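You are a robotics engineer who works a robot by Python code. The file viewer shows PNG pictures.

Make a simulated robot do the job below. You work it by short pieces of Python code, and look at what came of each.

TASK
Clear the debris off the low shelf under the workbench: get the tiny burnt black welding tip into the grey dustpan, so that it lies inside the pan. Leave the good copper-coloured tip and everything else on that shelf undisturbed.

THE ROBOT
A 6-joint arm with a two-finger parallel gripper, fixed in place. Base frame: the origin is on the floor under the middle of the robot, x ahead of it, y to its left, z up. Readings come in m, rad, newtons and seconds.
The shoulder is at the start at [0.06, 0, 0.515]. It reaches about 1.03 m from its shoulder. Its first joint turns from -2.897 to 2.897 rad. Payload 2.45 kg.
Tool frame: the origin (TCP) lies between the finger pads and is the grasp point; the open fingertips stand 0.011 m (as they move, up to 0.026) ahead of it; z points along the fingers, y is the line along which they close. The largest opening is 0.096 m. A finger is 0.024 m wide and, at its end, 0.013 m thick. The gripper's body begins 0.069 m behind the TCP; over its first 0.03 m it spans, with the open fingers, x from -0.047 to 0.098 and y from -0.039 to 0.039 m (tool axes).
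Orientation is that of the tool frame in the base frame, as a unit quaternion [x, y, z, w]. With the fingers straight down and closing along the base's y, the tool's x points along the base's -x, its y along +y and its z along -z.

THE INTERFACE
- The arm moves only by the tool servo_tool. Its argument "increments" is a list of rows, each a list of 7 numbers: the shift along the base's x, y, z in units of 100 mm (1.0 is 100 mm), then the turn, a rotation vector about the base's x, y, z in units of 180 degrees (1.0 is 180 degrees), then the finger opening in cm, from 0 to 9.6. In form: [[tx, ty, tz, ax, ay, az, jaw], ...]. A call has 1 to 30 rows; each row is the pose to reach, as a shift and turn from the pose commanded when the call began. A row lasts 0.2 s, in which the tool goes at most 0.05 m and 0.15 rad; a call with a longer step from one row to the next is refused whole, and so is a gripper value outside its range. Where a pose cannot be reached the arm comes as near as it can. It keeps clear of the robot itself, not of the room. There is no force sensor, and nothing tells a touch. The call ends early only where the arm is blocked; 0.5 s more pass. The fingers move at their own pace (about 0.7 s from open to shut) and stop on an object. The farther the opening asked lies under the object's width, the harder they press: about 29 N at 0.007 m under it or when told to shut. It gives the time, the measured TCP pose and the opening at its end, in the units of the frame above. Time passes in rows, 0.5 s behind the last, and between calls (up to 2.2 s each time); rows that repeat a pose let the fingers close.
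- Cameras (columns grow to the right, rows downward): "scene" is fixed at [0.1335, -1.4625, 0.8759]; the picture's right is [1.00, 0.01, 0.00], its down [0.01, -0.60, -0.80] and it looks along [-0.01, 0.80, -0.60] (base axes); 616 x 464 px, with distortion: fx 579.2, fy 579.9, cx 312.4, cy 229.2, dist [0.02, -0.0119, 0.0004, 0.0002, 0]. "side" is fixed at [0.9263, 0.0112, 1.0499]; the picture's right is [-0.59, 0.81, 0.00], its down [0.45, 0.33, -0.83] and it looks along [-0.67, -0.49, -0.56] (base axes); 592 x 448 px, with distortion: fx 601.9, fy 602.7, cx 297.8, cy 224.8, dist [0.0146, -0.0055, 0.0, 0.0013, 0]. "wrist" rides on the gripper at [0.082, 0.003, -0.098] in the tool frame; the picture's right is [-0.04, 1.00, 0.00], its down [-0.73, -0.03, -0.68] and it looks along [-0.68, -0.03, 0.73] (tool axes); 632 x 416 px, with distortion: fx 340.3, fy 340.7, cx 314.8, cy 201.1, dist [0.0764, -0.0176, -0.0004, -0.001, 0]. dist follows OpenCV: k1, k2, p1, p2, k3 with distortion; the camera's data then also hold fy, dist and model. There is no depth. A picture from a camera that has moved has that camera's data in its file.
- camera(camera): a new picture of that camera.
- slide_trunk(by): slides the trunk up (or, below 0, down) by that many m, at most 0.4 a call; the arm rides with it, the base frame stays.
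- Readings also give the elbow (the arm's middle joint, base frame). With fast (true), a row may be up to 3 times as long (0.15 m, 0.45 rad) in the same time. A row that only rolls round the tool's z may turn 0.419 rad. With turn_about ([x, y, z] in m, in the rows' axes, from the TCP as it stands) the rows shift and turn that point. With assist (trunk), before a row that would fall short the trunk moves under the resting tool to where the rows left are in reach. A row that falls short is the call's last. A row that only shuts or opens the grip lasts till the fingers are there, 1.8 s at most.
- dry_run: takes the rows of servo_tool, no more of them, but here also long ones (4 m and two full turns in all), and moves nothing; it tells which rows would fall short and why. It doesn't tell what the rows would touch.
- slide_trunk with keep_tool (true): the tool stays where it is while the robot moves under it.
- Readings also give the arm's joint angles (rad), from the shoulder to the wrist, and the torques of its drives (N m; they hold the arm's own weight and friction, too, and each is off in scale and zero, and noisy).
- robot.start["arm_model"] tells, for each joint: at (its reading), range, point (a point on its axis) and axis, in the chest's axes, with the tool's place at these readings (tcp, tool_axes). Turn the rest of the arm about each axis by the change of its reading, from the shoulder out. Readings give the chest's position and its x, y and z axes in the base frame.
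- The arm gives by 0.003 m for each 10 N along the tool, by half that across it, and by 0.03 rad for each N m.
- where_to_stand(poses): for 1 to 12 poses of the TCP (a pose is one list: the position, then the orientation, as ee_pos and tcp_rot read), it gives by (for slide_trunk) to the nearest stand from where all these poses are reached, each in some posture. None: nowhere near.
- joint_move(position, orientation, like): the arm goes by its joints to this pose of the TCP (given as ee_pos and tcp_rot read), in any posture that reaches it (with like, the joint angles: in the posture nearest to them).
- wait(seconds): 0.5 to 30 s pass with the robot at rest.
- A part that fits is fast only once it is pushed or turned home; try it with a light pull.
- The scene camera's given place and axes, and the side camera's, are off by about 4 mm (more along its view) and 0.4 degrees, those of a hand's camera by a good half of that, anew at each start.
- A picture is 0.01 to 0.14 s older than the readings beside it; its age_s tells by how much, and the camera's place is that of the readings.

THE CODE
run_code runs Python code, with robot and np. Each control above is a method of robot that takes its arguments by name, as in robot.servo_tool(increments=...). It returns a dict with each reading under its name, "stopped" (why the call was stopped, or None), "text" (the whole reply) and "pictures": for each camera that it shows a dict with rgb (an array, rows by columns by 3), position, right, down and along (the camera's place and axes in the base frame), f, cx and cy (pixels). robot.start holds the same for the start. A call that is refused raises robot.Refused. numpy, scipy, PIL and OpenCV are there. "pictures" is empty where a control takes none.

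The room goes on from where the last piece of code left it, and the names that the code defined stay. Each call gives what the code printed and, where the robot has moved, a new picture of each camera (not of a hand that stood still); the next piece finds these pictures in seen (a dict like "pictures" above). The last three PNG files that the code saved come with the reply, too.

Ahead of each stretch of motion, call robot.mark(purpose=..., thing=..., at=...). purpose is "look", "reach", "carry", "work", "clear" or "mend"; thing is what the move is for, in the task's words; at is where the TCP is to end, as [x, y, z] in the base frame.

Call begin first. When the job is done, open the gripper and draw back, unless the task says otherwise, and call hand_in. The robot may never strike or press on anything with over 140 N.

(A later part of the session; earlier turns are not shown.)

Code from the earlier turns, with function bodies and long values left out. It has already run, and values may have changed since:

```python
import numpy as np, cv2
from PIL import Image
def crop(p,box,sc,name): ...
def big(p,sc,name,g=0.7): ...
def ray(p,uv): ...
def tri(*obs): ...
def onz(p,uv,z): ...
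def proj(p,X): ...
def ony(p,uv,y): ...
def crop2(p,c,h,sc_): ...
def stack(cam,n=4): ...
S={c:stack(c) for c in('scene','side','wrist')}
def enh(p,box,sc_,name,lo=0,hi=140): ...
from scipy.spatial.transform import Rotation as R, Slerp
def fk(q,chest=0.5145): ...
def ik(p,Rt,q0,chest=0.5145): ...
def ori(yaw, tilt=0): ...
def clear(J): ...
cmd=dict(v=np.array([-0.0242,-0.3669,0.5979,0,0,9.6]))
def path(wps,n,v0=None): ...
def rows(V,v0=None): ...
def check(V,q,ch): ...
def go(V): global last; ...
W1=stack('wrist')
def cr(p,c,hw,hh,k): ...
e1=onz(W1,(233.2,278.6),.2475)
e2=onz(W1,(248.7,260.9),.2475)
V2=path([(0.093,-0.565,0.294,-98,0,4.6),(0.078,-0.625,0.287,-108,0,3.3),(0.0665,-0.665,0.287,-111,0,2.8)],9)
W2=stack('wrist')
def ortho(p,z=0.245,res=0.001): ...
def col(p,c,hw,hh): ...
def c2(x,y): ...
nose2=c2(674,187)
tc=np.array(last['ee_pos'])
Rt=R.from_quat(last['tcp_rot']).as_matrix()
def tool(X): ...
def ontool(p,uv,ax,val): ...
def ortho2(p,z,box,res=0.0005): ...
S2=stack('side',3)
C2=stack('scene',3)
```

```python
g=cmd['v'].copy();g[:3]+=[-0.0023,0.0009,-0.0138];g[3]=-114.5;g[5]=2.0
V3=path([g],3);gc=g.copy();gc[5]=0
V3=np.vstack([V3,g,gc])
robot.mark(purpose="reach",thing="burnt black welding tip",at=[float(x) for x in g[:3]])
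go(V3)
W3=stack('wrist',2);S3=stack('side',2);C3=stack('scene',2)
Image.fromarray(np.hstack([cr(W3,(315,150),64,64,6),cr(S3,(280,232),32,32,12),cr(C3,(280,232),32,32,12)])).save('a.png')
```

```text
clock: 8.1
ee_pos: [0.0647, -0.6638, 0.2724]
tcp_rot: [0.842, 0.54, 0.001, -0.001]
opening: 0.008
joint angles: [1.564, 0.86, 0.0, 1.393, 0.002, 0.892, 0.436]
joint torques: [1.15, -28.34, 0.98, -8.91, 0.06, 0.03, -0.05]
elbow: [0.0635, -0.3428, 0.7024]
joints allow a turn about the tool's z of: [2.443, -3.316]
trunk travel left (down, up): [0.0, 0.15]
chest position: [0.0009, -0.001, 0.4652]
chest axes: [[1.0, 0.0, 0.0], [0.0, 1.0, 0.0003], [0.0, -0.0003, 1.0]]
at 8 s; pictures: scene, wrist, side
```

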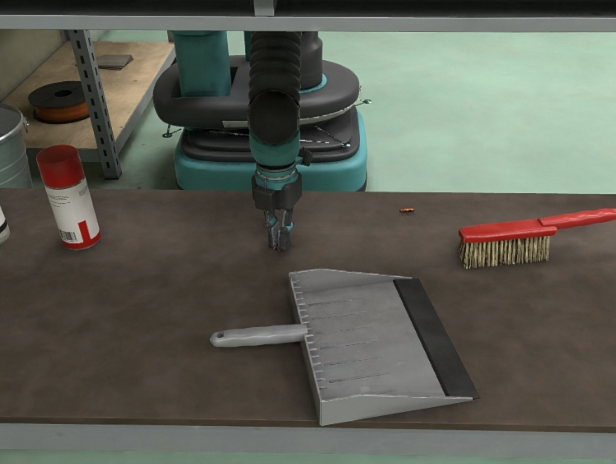

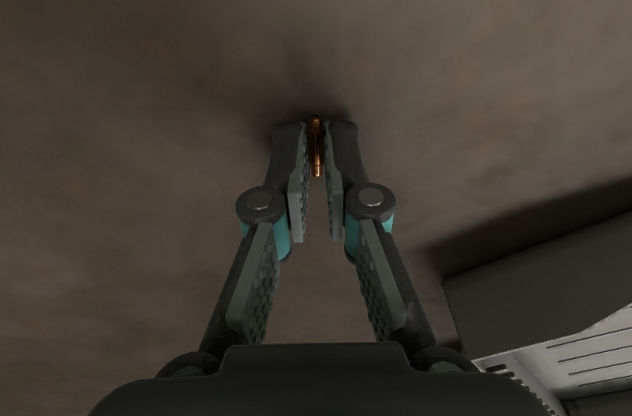

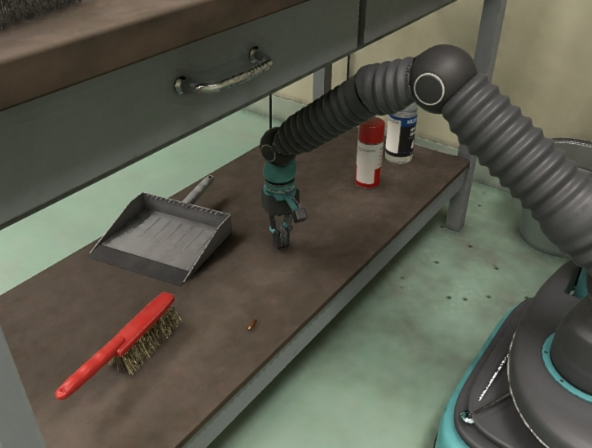

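```python
a_=onz(W3,(441,281),0.244);b_=onz(S['wrist'],(106,202),0.244);print('wall base',a_,b_,onz(W1,(260,338),.244))
def onplane(p,uv,a,b):
    n=np.cross(b-a,[0,0,1]);o,d=ray(p,uv);return (o+d*((a-o)@n)/(d@n)).round(4)
for uv in[(469,361),(520,347),(575,331),(600,318),(631,301)]: print('W3 rim',onplane(W3,uv,a_,b_))
for uv in[(0,130),(42,157),(80,186)]: print('w0 rim',onplane(S['wrist'],uv,a_,b_))
# floor height from ribs
def orth3(p,z,box,res=0.0005):
    xs=np.arange(box[0],box[1],res);ys=np.arange(box[2],box[3],res);X,Y=np.meshgrid(xs,ys)
    uv=proj(p,np.c_[X.ravel(),Y.ravel(),np.full(X.size,z)]).reshape(*X.shape,2).astype('float32')
    return cv2.remap(p['rgb'].astype('float32'),uv[...,0],uv[...,1],cv2.INTER_CUBIC)
bx=(0.07,0.33,-1.0,-0.74)
Image.fromarray(np.hstack([np.clip(orth3(p,0.247,bx)[::-1]*1.3,0,255).astype('uint8') for p in(S['scene'],S['side'],W2)])).save('a.png')
V4=path([(0.072,-0.672,0.289,-113,0,0),(0.125,-0.712,0.316,-104,0,0),(0.165,-0.758,0.338,-95,4,0),(0.178,-0.805,0.332,-90,13,0),(0.182,-0.830,0.300,-89,19,0),(0.183,-0.833,0.287,-89,20,0)],15)
q=check(V4,last['joint angles'],0.4652)
print(robot.dry_run(increments=[[float(x) for x in r] for r in rows(V4)])['text'])
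```

```text
wall base [ 0.0886 -0.7932  0.244 ] [ 0.2988 -0.7504  0.244 ] [ 0.0891 -0.7963  0.244 ]
W3 rim [ 0.0892 -0.7931  0.2929]
W3 rim [ 0.1142 -0.788   0.2924]
W3 rim [ 0.1379 -0.7832  0.2913]
W3 rim [ 0.149  -0.7809  0.2885]
W3 rim [ 0.1622 -0.7782  0.2849]
w0 rim [ 0.1266 -0.7855  0.2899]
w0 rim [ 0.1813 -0.7743  0.2732]
w0 rim [ 0.2476 -0.7608  0.2605]
[   0.068   -0.668    0.283 -113.705    0.       0.   ] [1.56 0.86 0.   1.37 0.   0.91 0.42] 0.0 clr 0.069
[   0.075   -0.675    0.292 -112.484    0.       0.   ] [1.55 0.86 0.   1.34 0.   0.94 0.41] 0.0 clr 0.066
[   0.085   -0.683    0.299 -110.707    0.       0.   ] [1.53 0.87 0.   1.3  0.   0.97 0.4 ] 0.0 clr 0.066
[   0.1     -0.692    0.305 -108.419    0.       0.   ] [1.51 0.88 0.   1.25 0.   1.01 0.38] 0.0 clr 0.066
[   0.115   -0.704    0.312 -105.788    0.       0.   ] [1.49 0.91 0.   1.18 0.   1.05 0.35] 0.0 clr 0.069
[   0.13    -0.716    0.319 -103.043    0.067    0.   ] [ 1.47  0.94  0.    1.1  -0.    1.1   0.32] 0.0 clr 0.073
[   0.145   -0.73     0.328 -100.022    0.945    0.   ] [ 1.46  0.96  0.    1.03 -0.01  1.14  0.29] 0.0 clr 0.077
[  0.158  -0.746   0.336 -96.995   2.561   0.   ] [ 1.44  0.99  0.    0.95 -0.01  1.16  0.26] 0.0 clr 0.081
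[  0.167  -0.763   0.338 -94.37    4.603   0.   ] [ 1.43  1.03  0.    0.88 -0.02  1.16  0.23] 0.0 clr 0.09
[  0.173  -0.783   0.336 -91.907   8.296   0.   ] [ 1.42  1.06  0.    0.83 -0.03  1.12  0.19] 0.0 clr 0.099
[  0.177  -0.802   0.333 -90.205  12.261   0.   ] [ 1.42  1.08  0.    0.8  -0.04  1.05  0.17] 0.0 clr 0.107
[  0.18   -0.815   0.325 -89.508  15.247   0.   ] [ 1.42  1.1   0.    0.79 -0.05  0.99  0.17] 0.0 clr 0.115
[  0.181  -0.825   0.311 -89.1    17.689   0.   ] [ 1.41  1.12  0.    0.79 -0.05  0.93  0.17] 0.0 clr 0.126
[  0.182  -0.831   0.298 -89.     19.216   0.   ] [ 1.41  1.13  0.    0.8  -0.06  0.88  0.17] 0.0 clr 0.133
[  0.183  -0.833   0.287 -89.     20.      0.   ] [ 1.41  1.15  0.    0.81 -0.06  0.85  0.17] 0.0 clr 0.139
every row is in reach
at 8 s; pictures: scene, wrist, side, a.png
```

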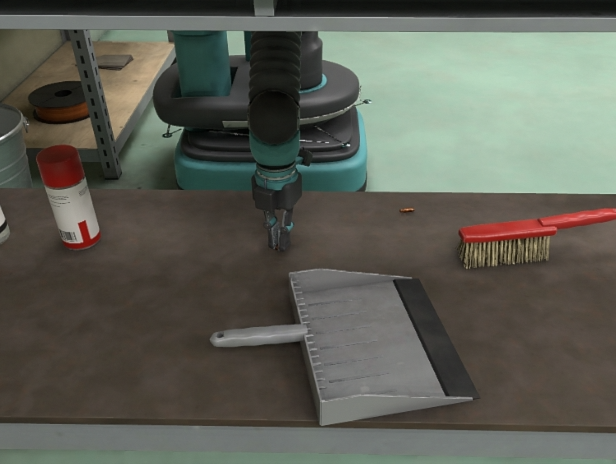

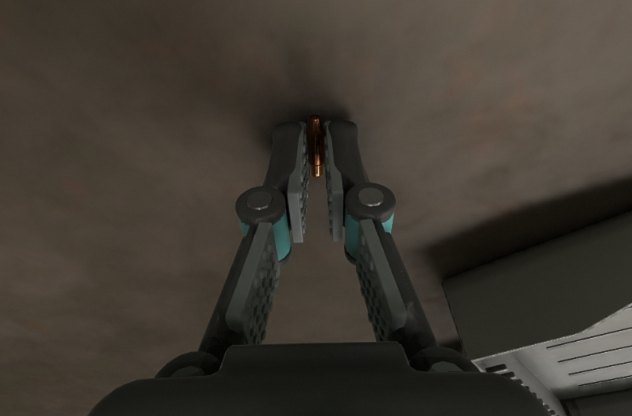

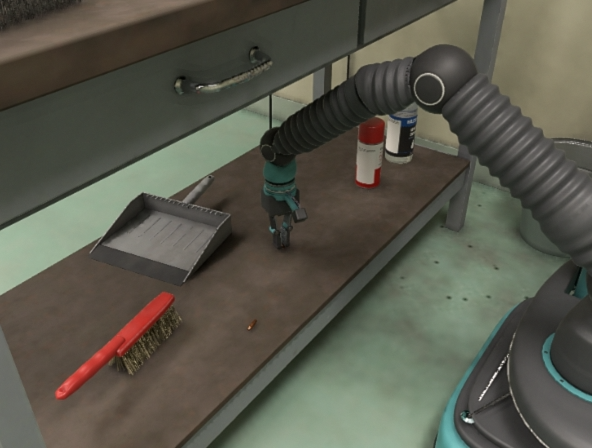

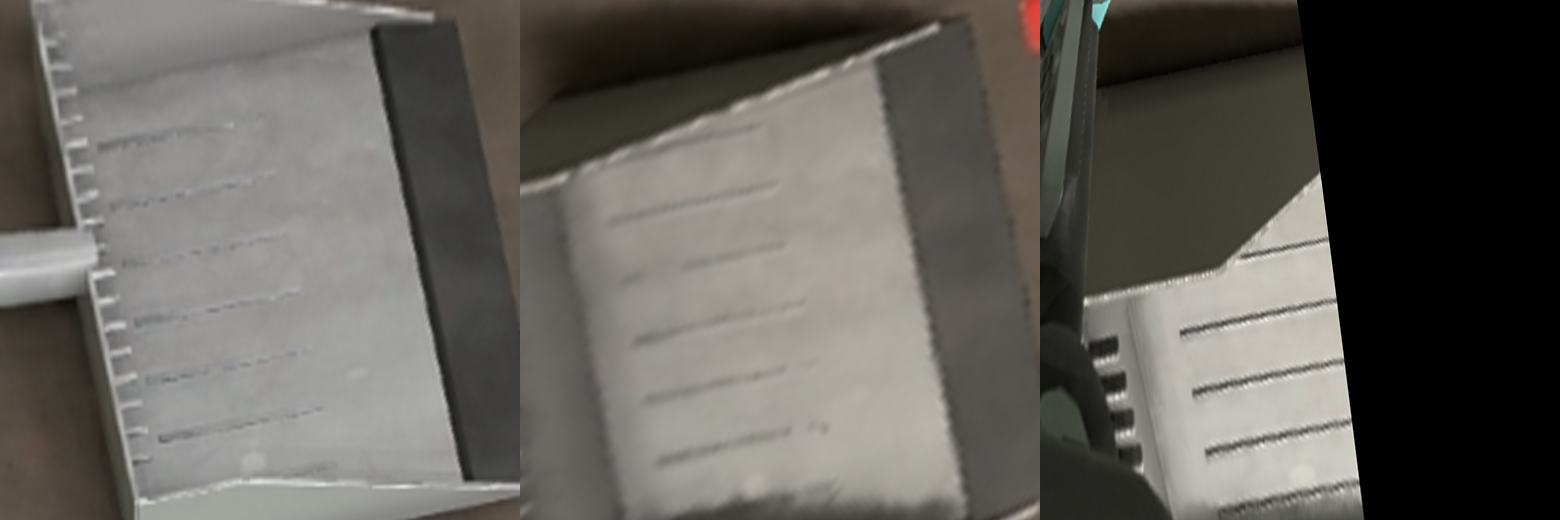

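```python
V4=path([(0.072,-0.672,0.289,-113,0,0),(0.125,-0.712,0.316,-104,0,0),(0.165,-0.758,0.338,-95,4,0),(0.178,-0.805,0.332,-90,13,0),(0.182,-0.833,0.300,-89,19,0),(0.183,-0.836,0.2825,-89,20,0)],16)
robot.mark(purpose="carry",thing="burnt black welding tip into the grey dustpan",at=[0.183,-0.836,0.2825])
go(V4)
W4=stack('wrist',2);S4=stack('side',2);C4=stack('scene',2)
u1=proj(S4,[0.183,-0.845,0.26])[0].astype(int);u2=proj(C4,[0.183,-0.845,0.26])[0].astype(int)
Image.fromarray(np.hstack([cr(W4,(315,150),64,64,5),cr(S4,u1,32,32,10),cr(C4,u2,32,32,10)])).save('d.png')
```

```text
clock: 11.7
ee_pos: [0.1833, -0.8361, 0.28]
tcp_rot: [0.69, 0.703, -0.121, 0.124]
opening: 0.0077
joint angles: [1.412, 1.162, 0.0, 0.784, -0.063, 0.846, 0.175]
joint torques: [1.47, -33.7, 0.94, -10.6, 0.08, -0.6, -0.06]
elbow: [0.1237, -0.3916, 0.5948]
joints allow a turn about the tool's z of: [2.793, -3.142]
trunk travel left (down, up): [0.0, 0.15]
chest position: [0.0009, -0.001, 0.4652]
chest axes: [[1.0, 0.0, 0.0], [0.0, 1.0, 0.0004], [0.0, -0.0004, 1.0]]
at 12 s; pictures: scene, wrist, side, d.png
```

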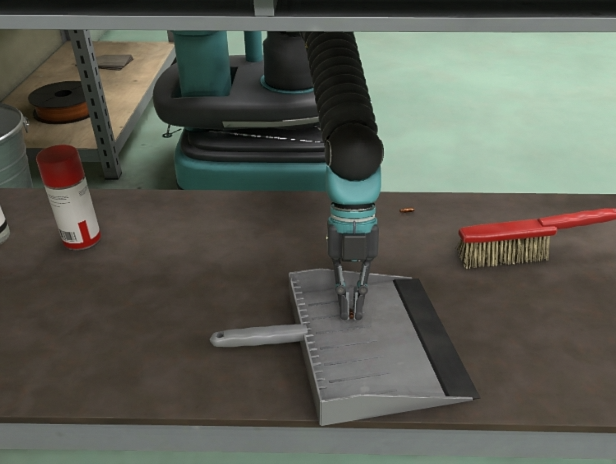

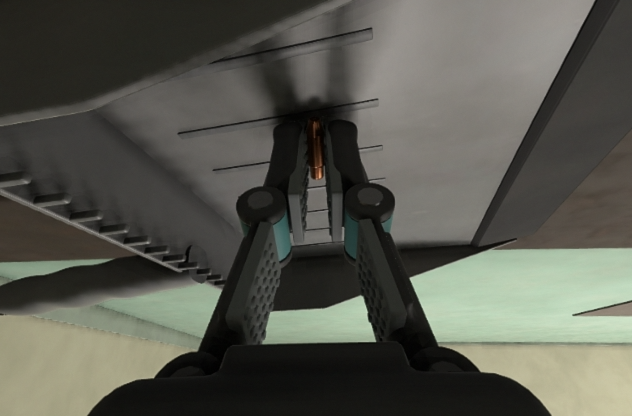

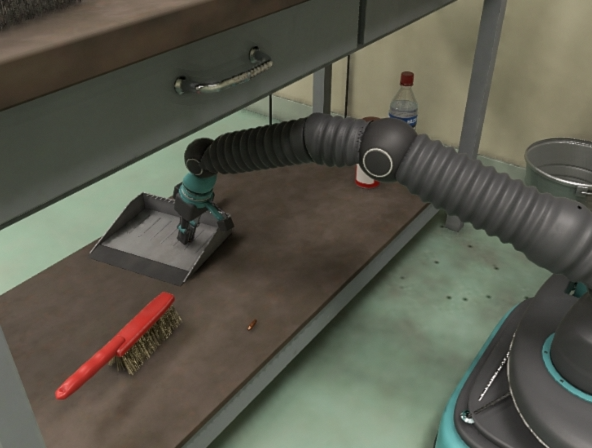

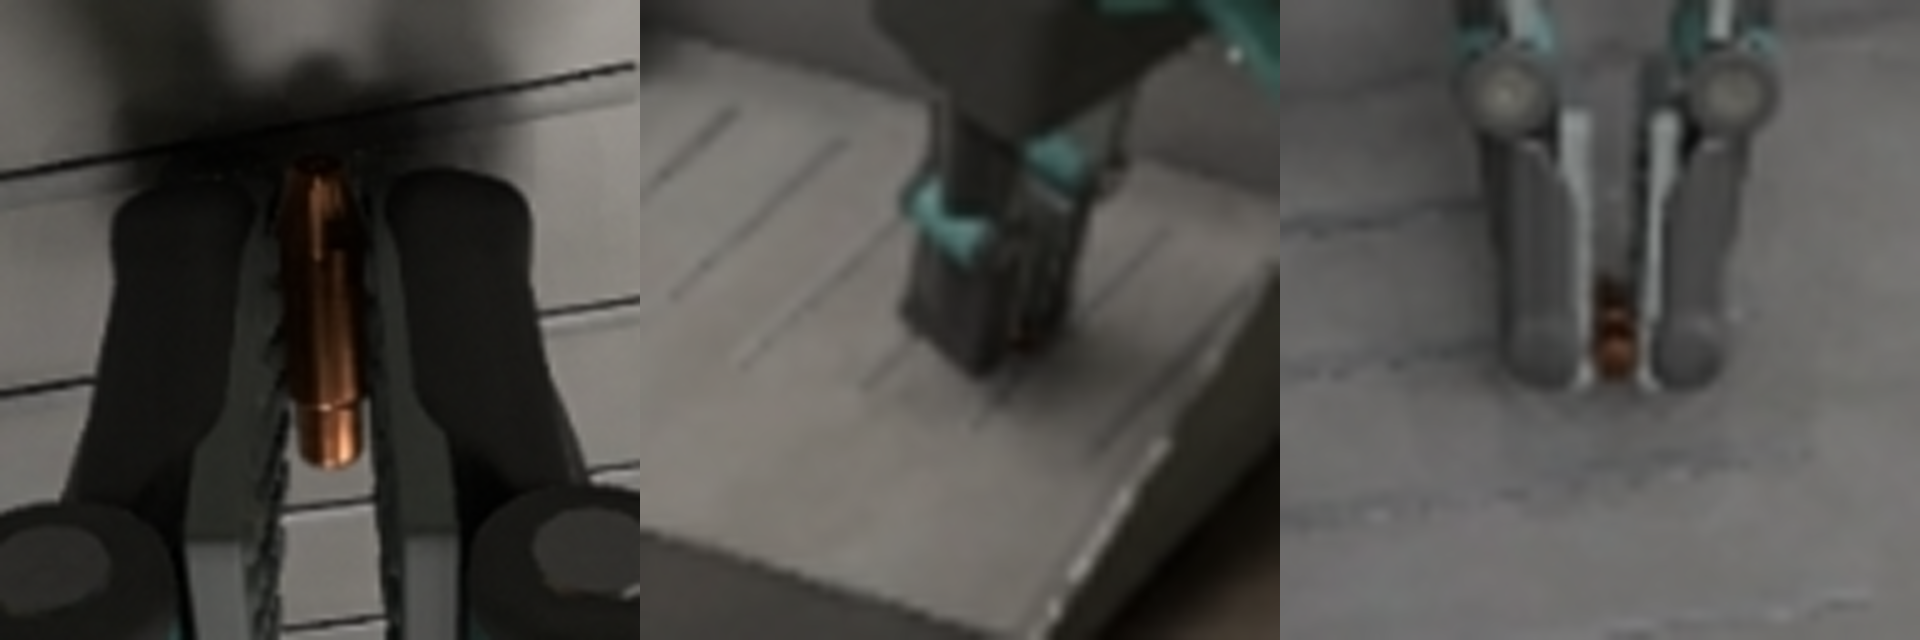

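```python
o=cmd['v'].copy();o[5]=2.6
V5=path([(0.182,-0.833,0.302,-89,19,2.8),(0.178,-0.805,0.333,-89,13,3.2),(0.168,-0.758,0.337,-89,4,4.5),(0.148,-0.712,0.310,-89,0,6),(0.132,-0.66,0.286,-89,0,7.5),(0.118,-0.59,0.286,-89,0,9),(0.105,-0.50,0.315,-89,0,9.6),(0.10,-0.45,0.35,-89,0,9.6)],22,o)
V5=np.vstack([o,o,V5])
q=np.array(last['joint angles']);cl=[]
for v in V5:
    q,e=ik(v[:3],ori(v[3],v[4]).as_matrix(),q,0.4652);cl.append(round(clear(fk(q,0.4652)[2]),3))
print(cl,np.linalg.norm(np.diff(V5[:,:3],axis=0),axis=1).max())
if min(cl)>=0.06:
    robot.mark(purpose="clear",thing="burnt black welding tip in the grey dustpan",at=[0.10,-0.45,0.35])
    go(V5)
    S5=stack('side',2);C5=stack('scene',2)
    Image.fromarray(np.hstack([cr(S5,(165,235),85,70,5),cr(C5,(375,330),105,87,4)[:, :].take(np.clip(np.arange(700),0,695),0)])).save('e.png')
```

```text
[np.float64(0.146), np.float64(0.146), np.float64(0.139), np.float64(0.131), np.float64(0.118), np.float64(0.107), np.float64(0.1), np.float64(0.091), np.float64(0.082), np.float64(0.079), np.float64(0.074), np.float64(0.071), np.float64(0.067), np.float64(0.063), np.float64(0.065), np.float64(0.071), np.float64(0.077), np.float64(0.084), np.float64(0.091), np.float64(0.099), np.float64(0.105), np.float64(0.111), np.float64(0.115), np.float64(0.119)] 0.02611398254331759
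clock: 17.4
ee_pos: [0.0994, -0.4504, 0.3495]
tcp_rot: [0.701, 0.714, -0.001, 0.001]
opening: 0.0945
joint angles: [1.484, 0.342, 0.0, 2.117, 0.003, 0.679, 0.068]
joint torques: [1.55, -16.59, 1.06, -7.77, 0.13, 0.13, -0.08]
elbow: [0.0775, -0.1794, 0.8425]
joints allow a turn about the tool's z of: [2.793, -2.967]
trunk travel left (down, up): [0.0, 0.15]
chest position: [0.0009, -0.0009, 0.4652]
chest axes: [[1.0, 0.0, 0.0], [0.0, 1.0, 0.0001], [0.0, -0.0001, 1.0]]
at 17 s; pictures: scene, wrist, side, e.png
```

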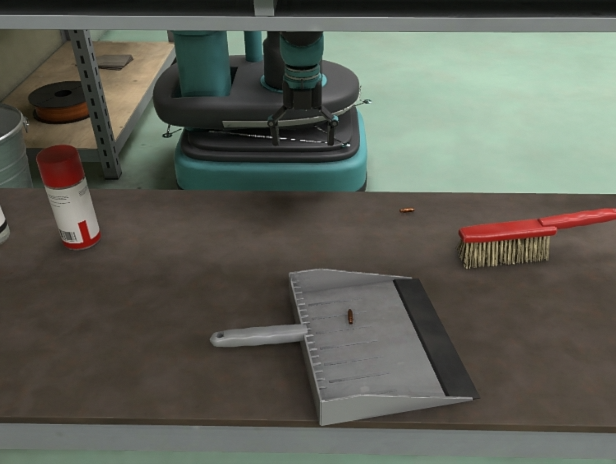

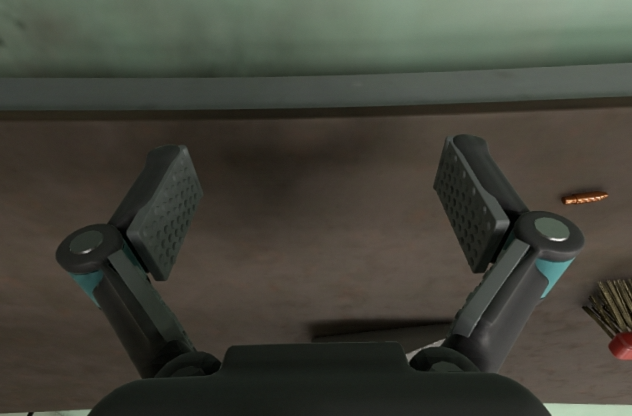

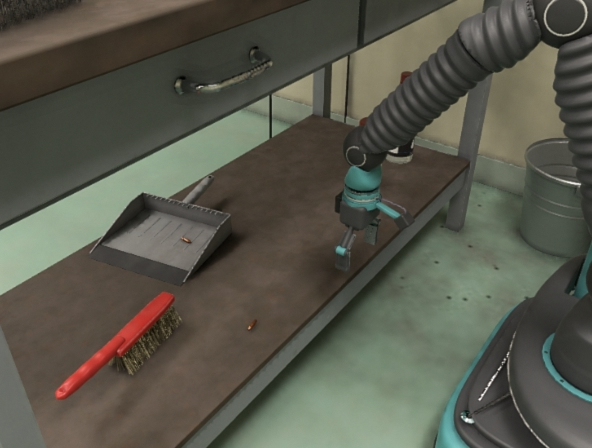

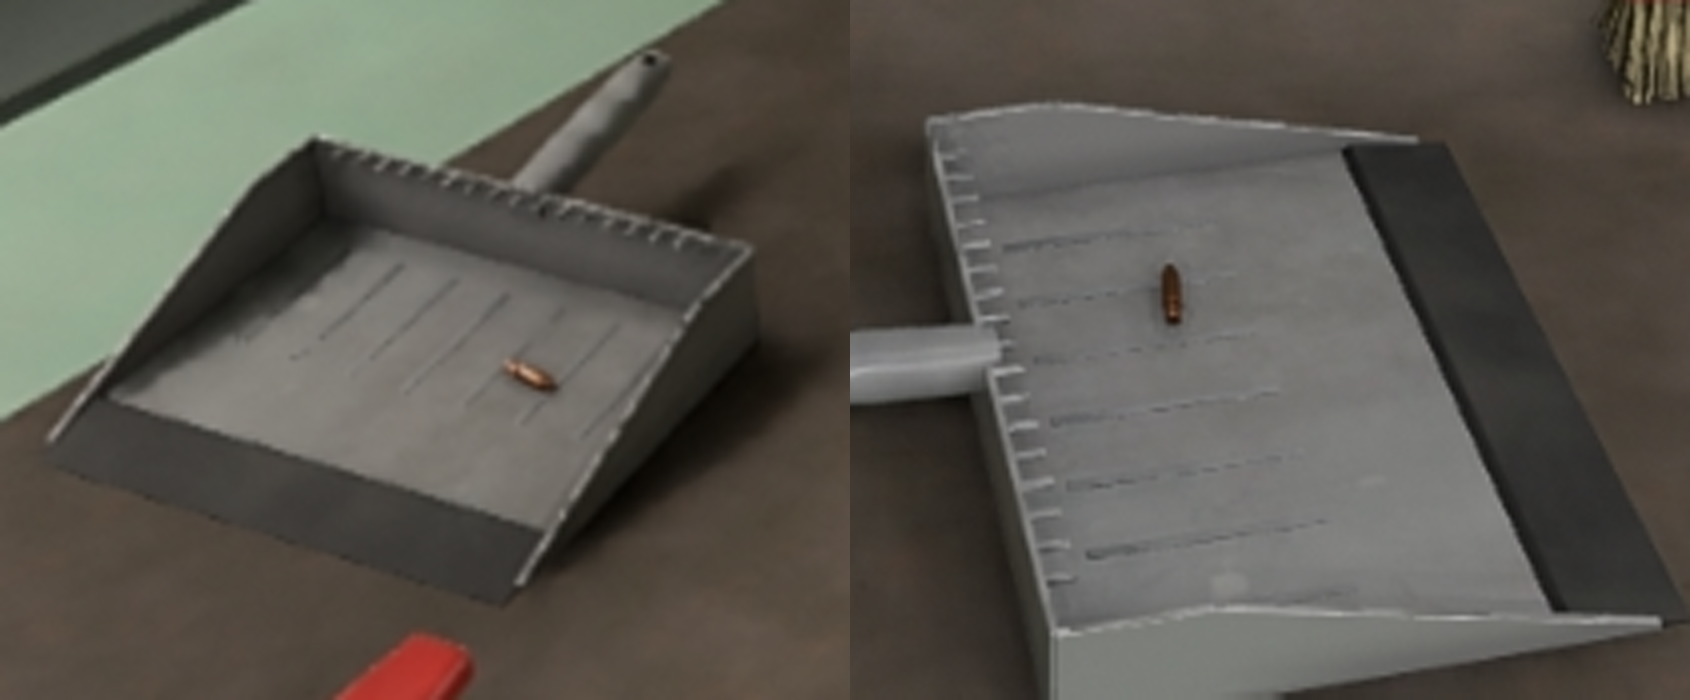

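Request:
hand_in()

```text
Handed in.
```

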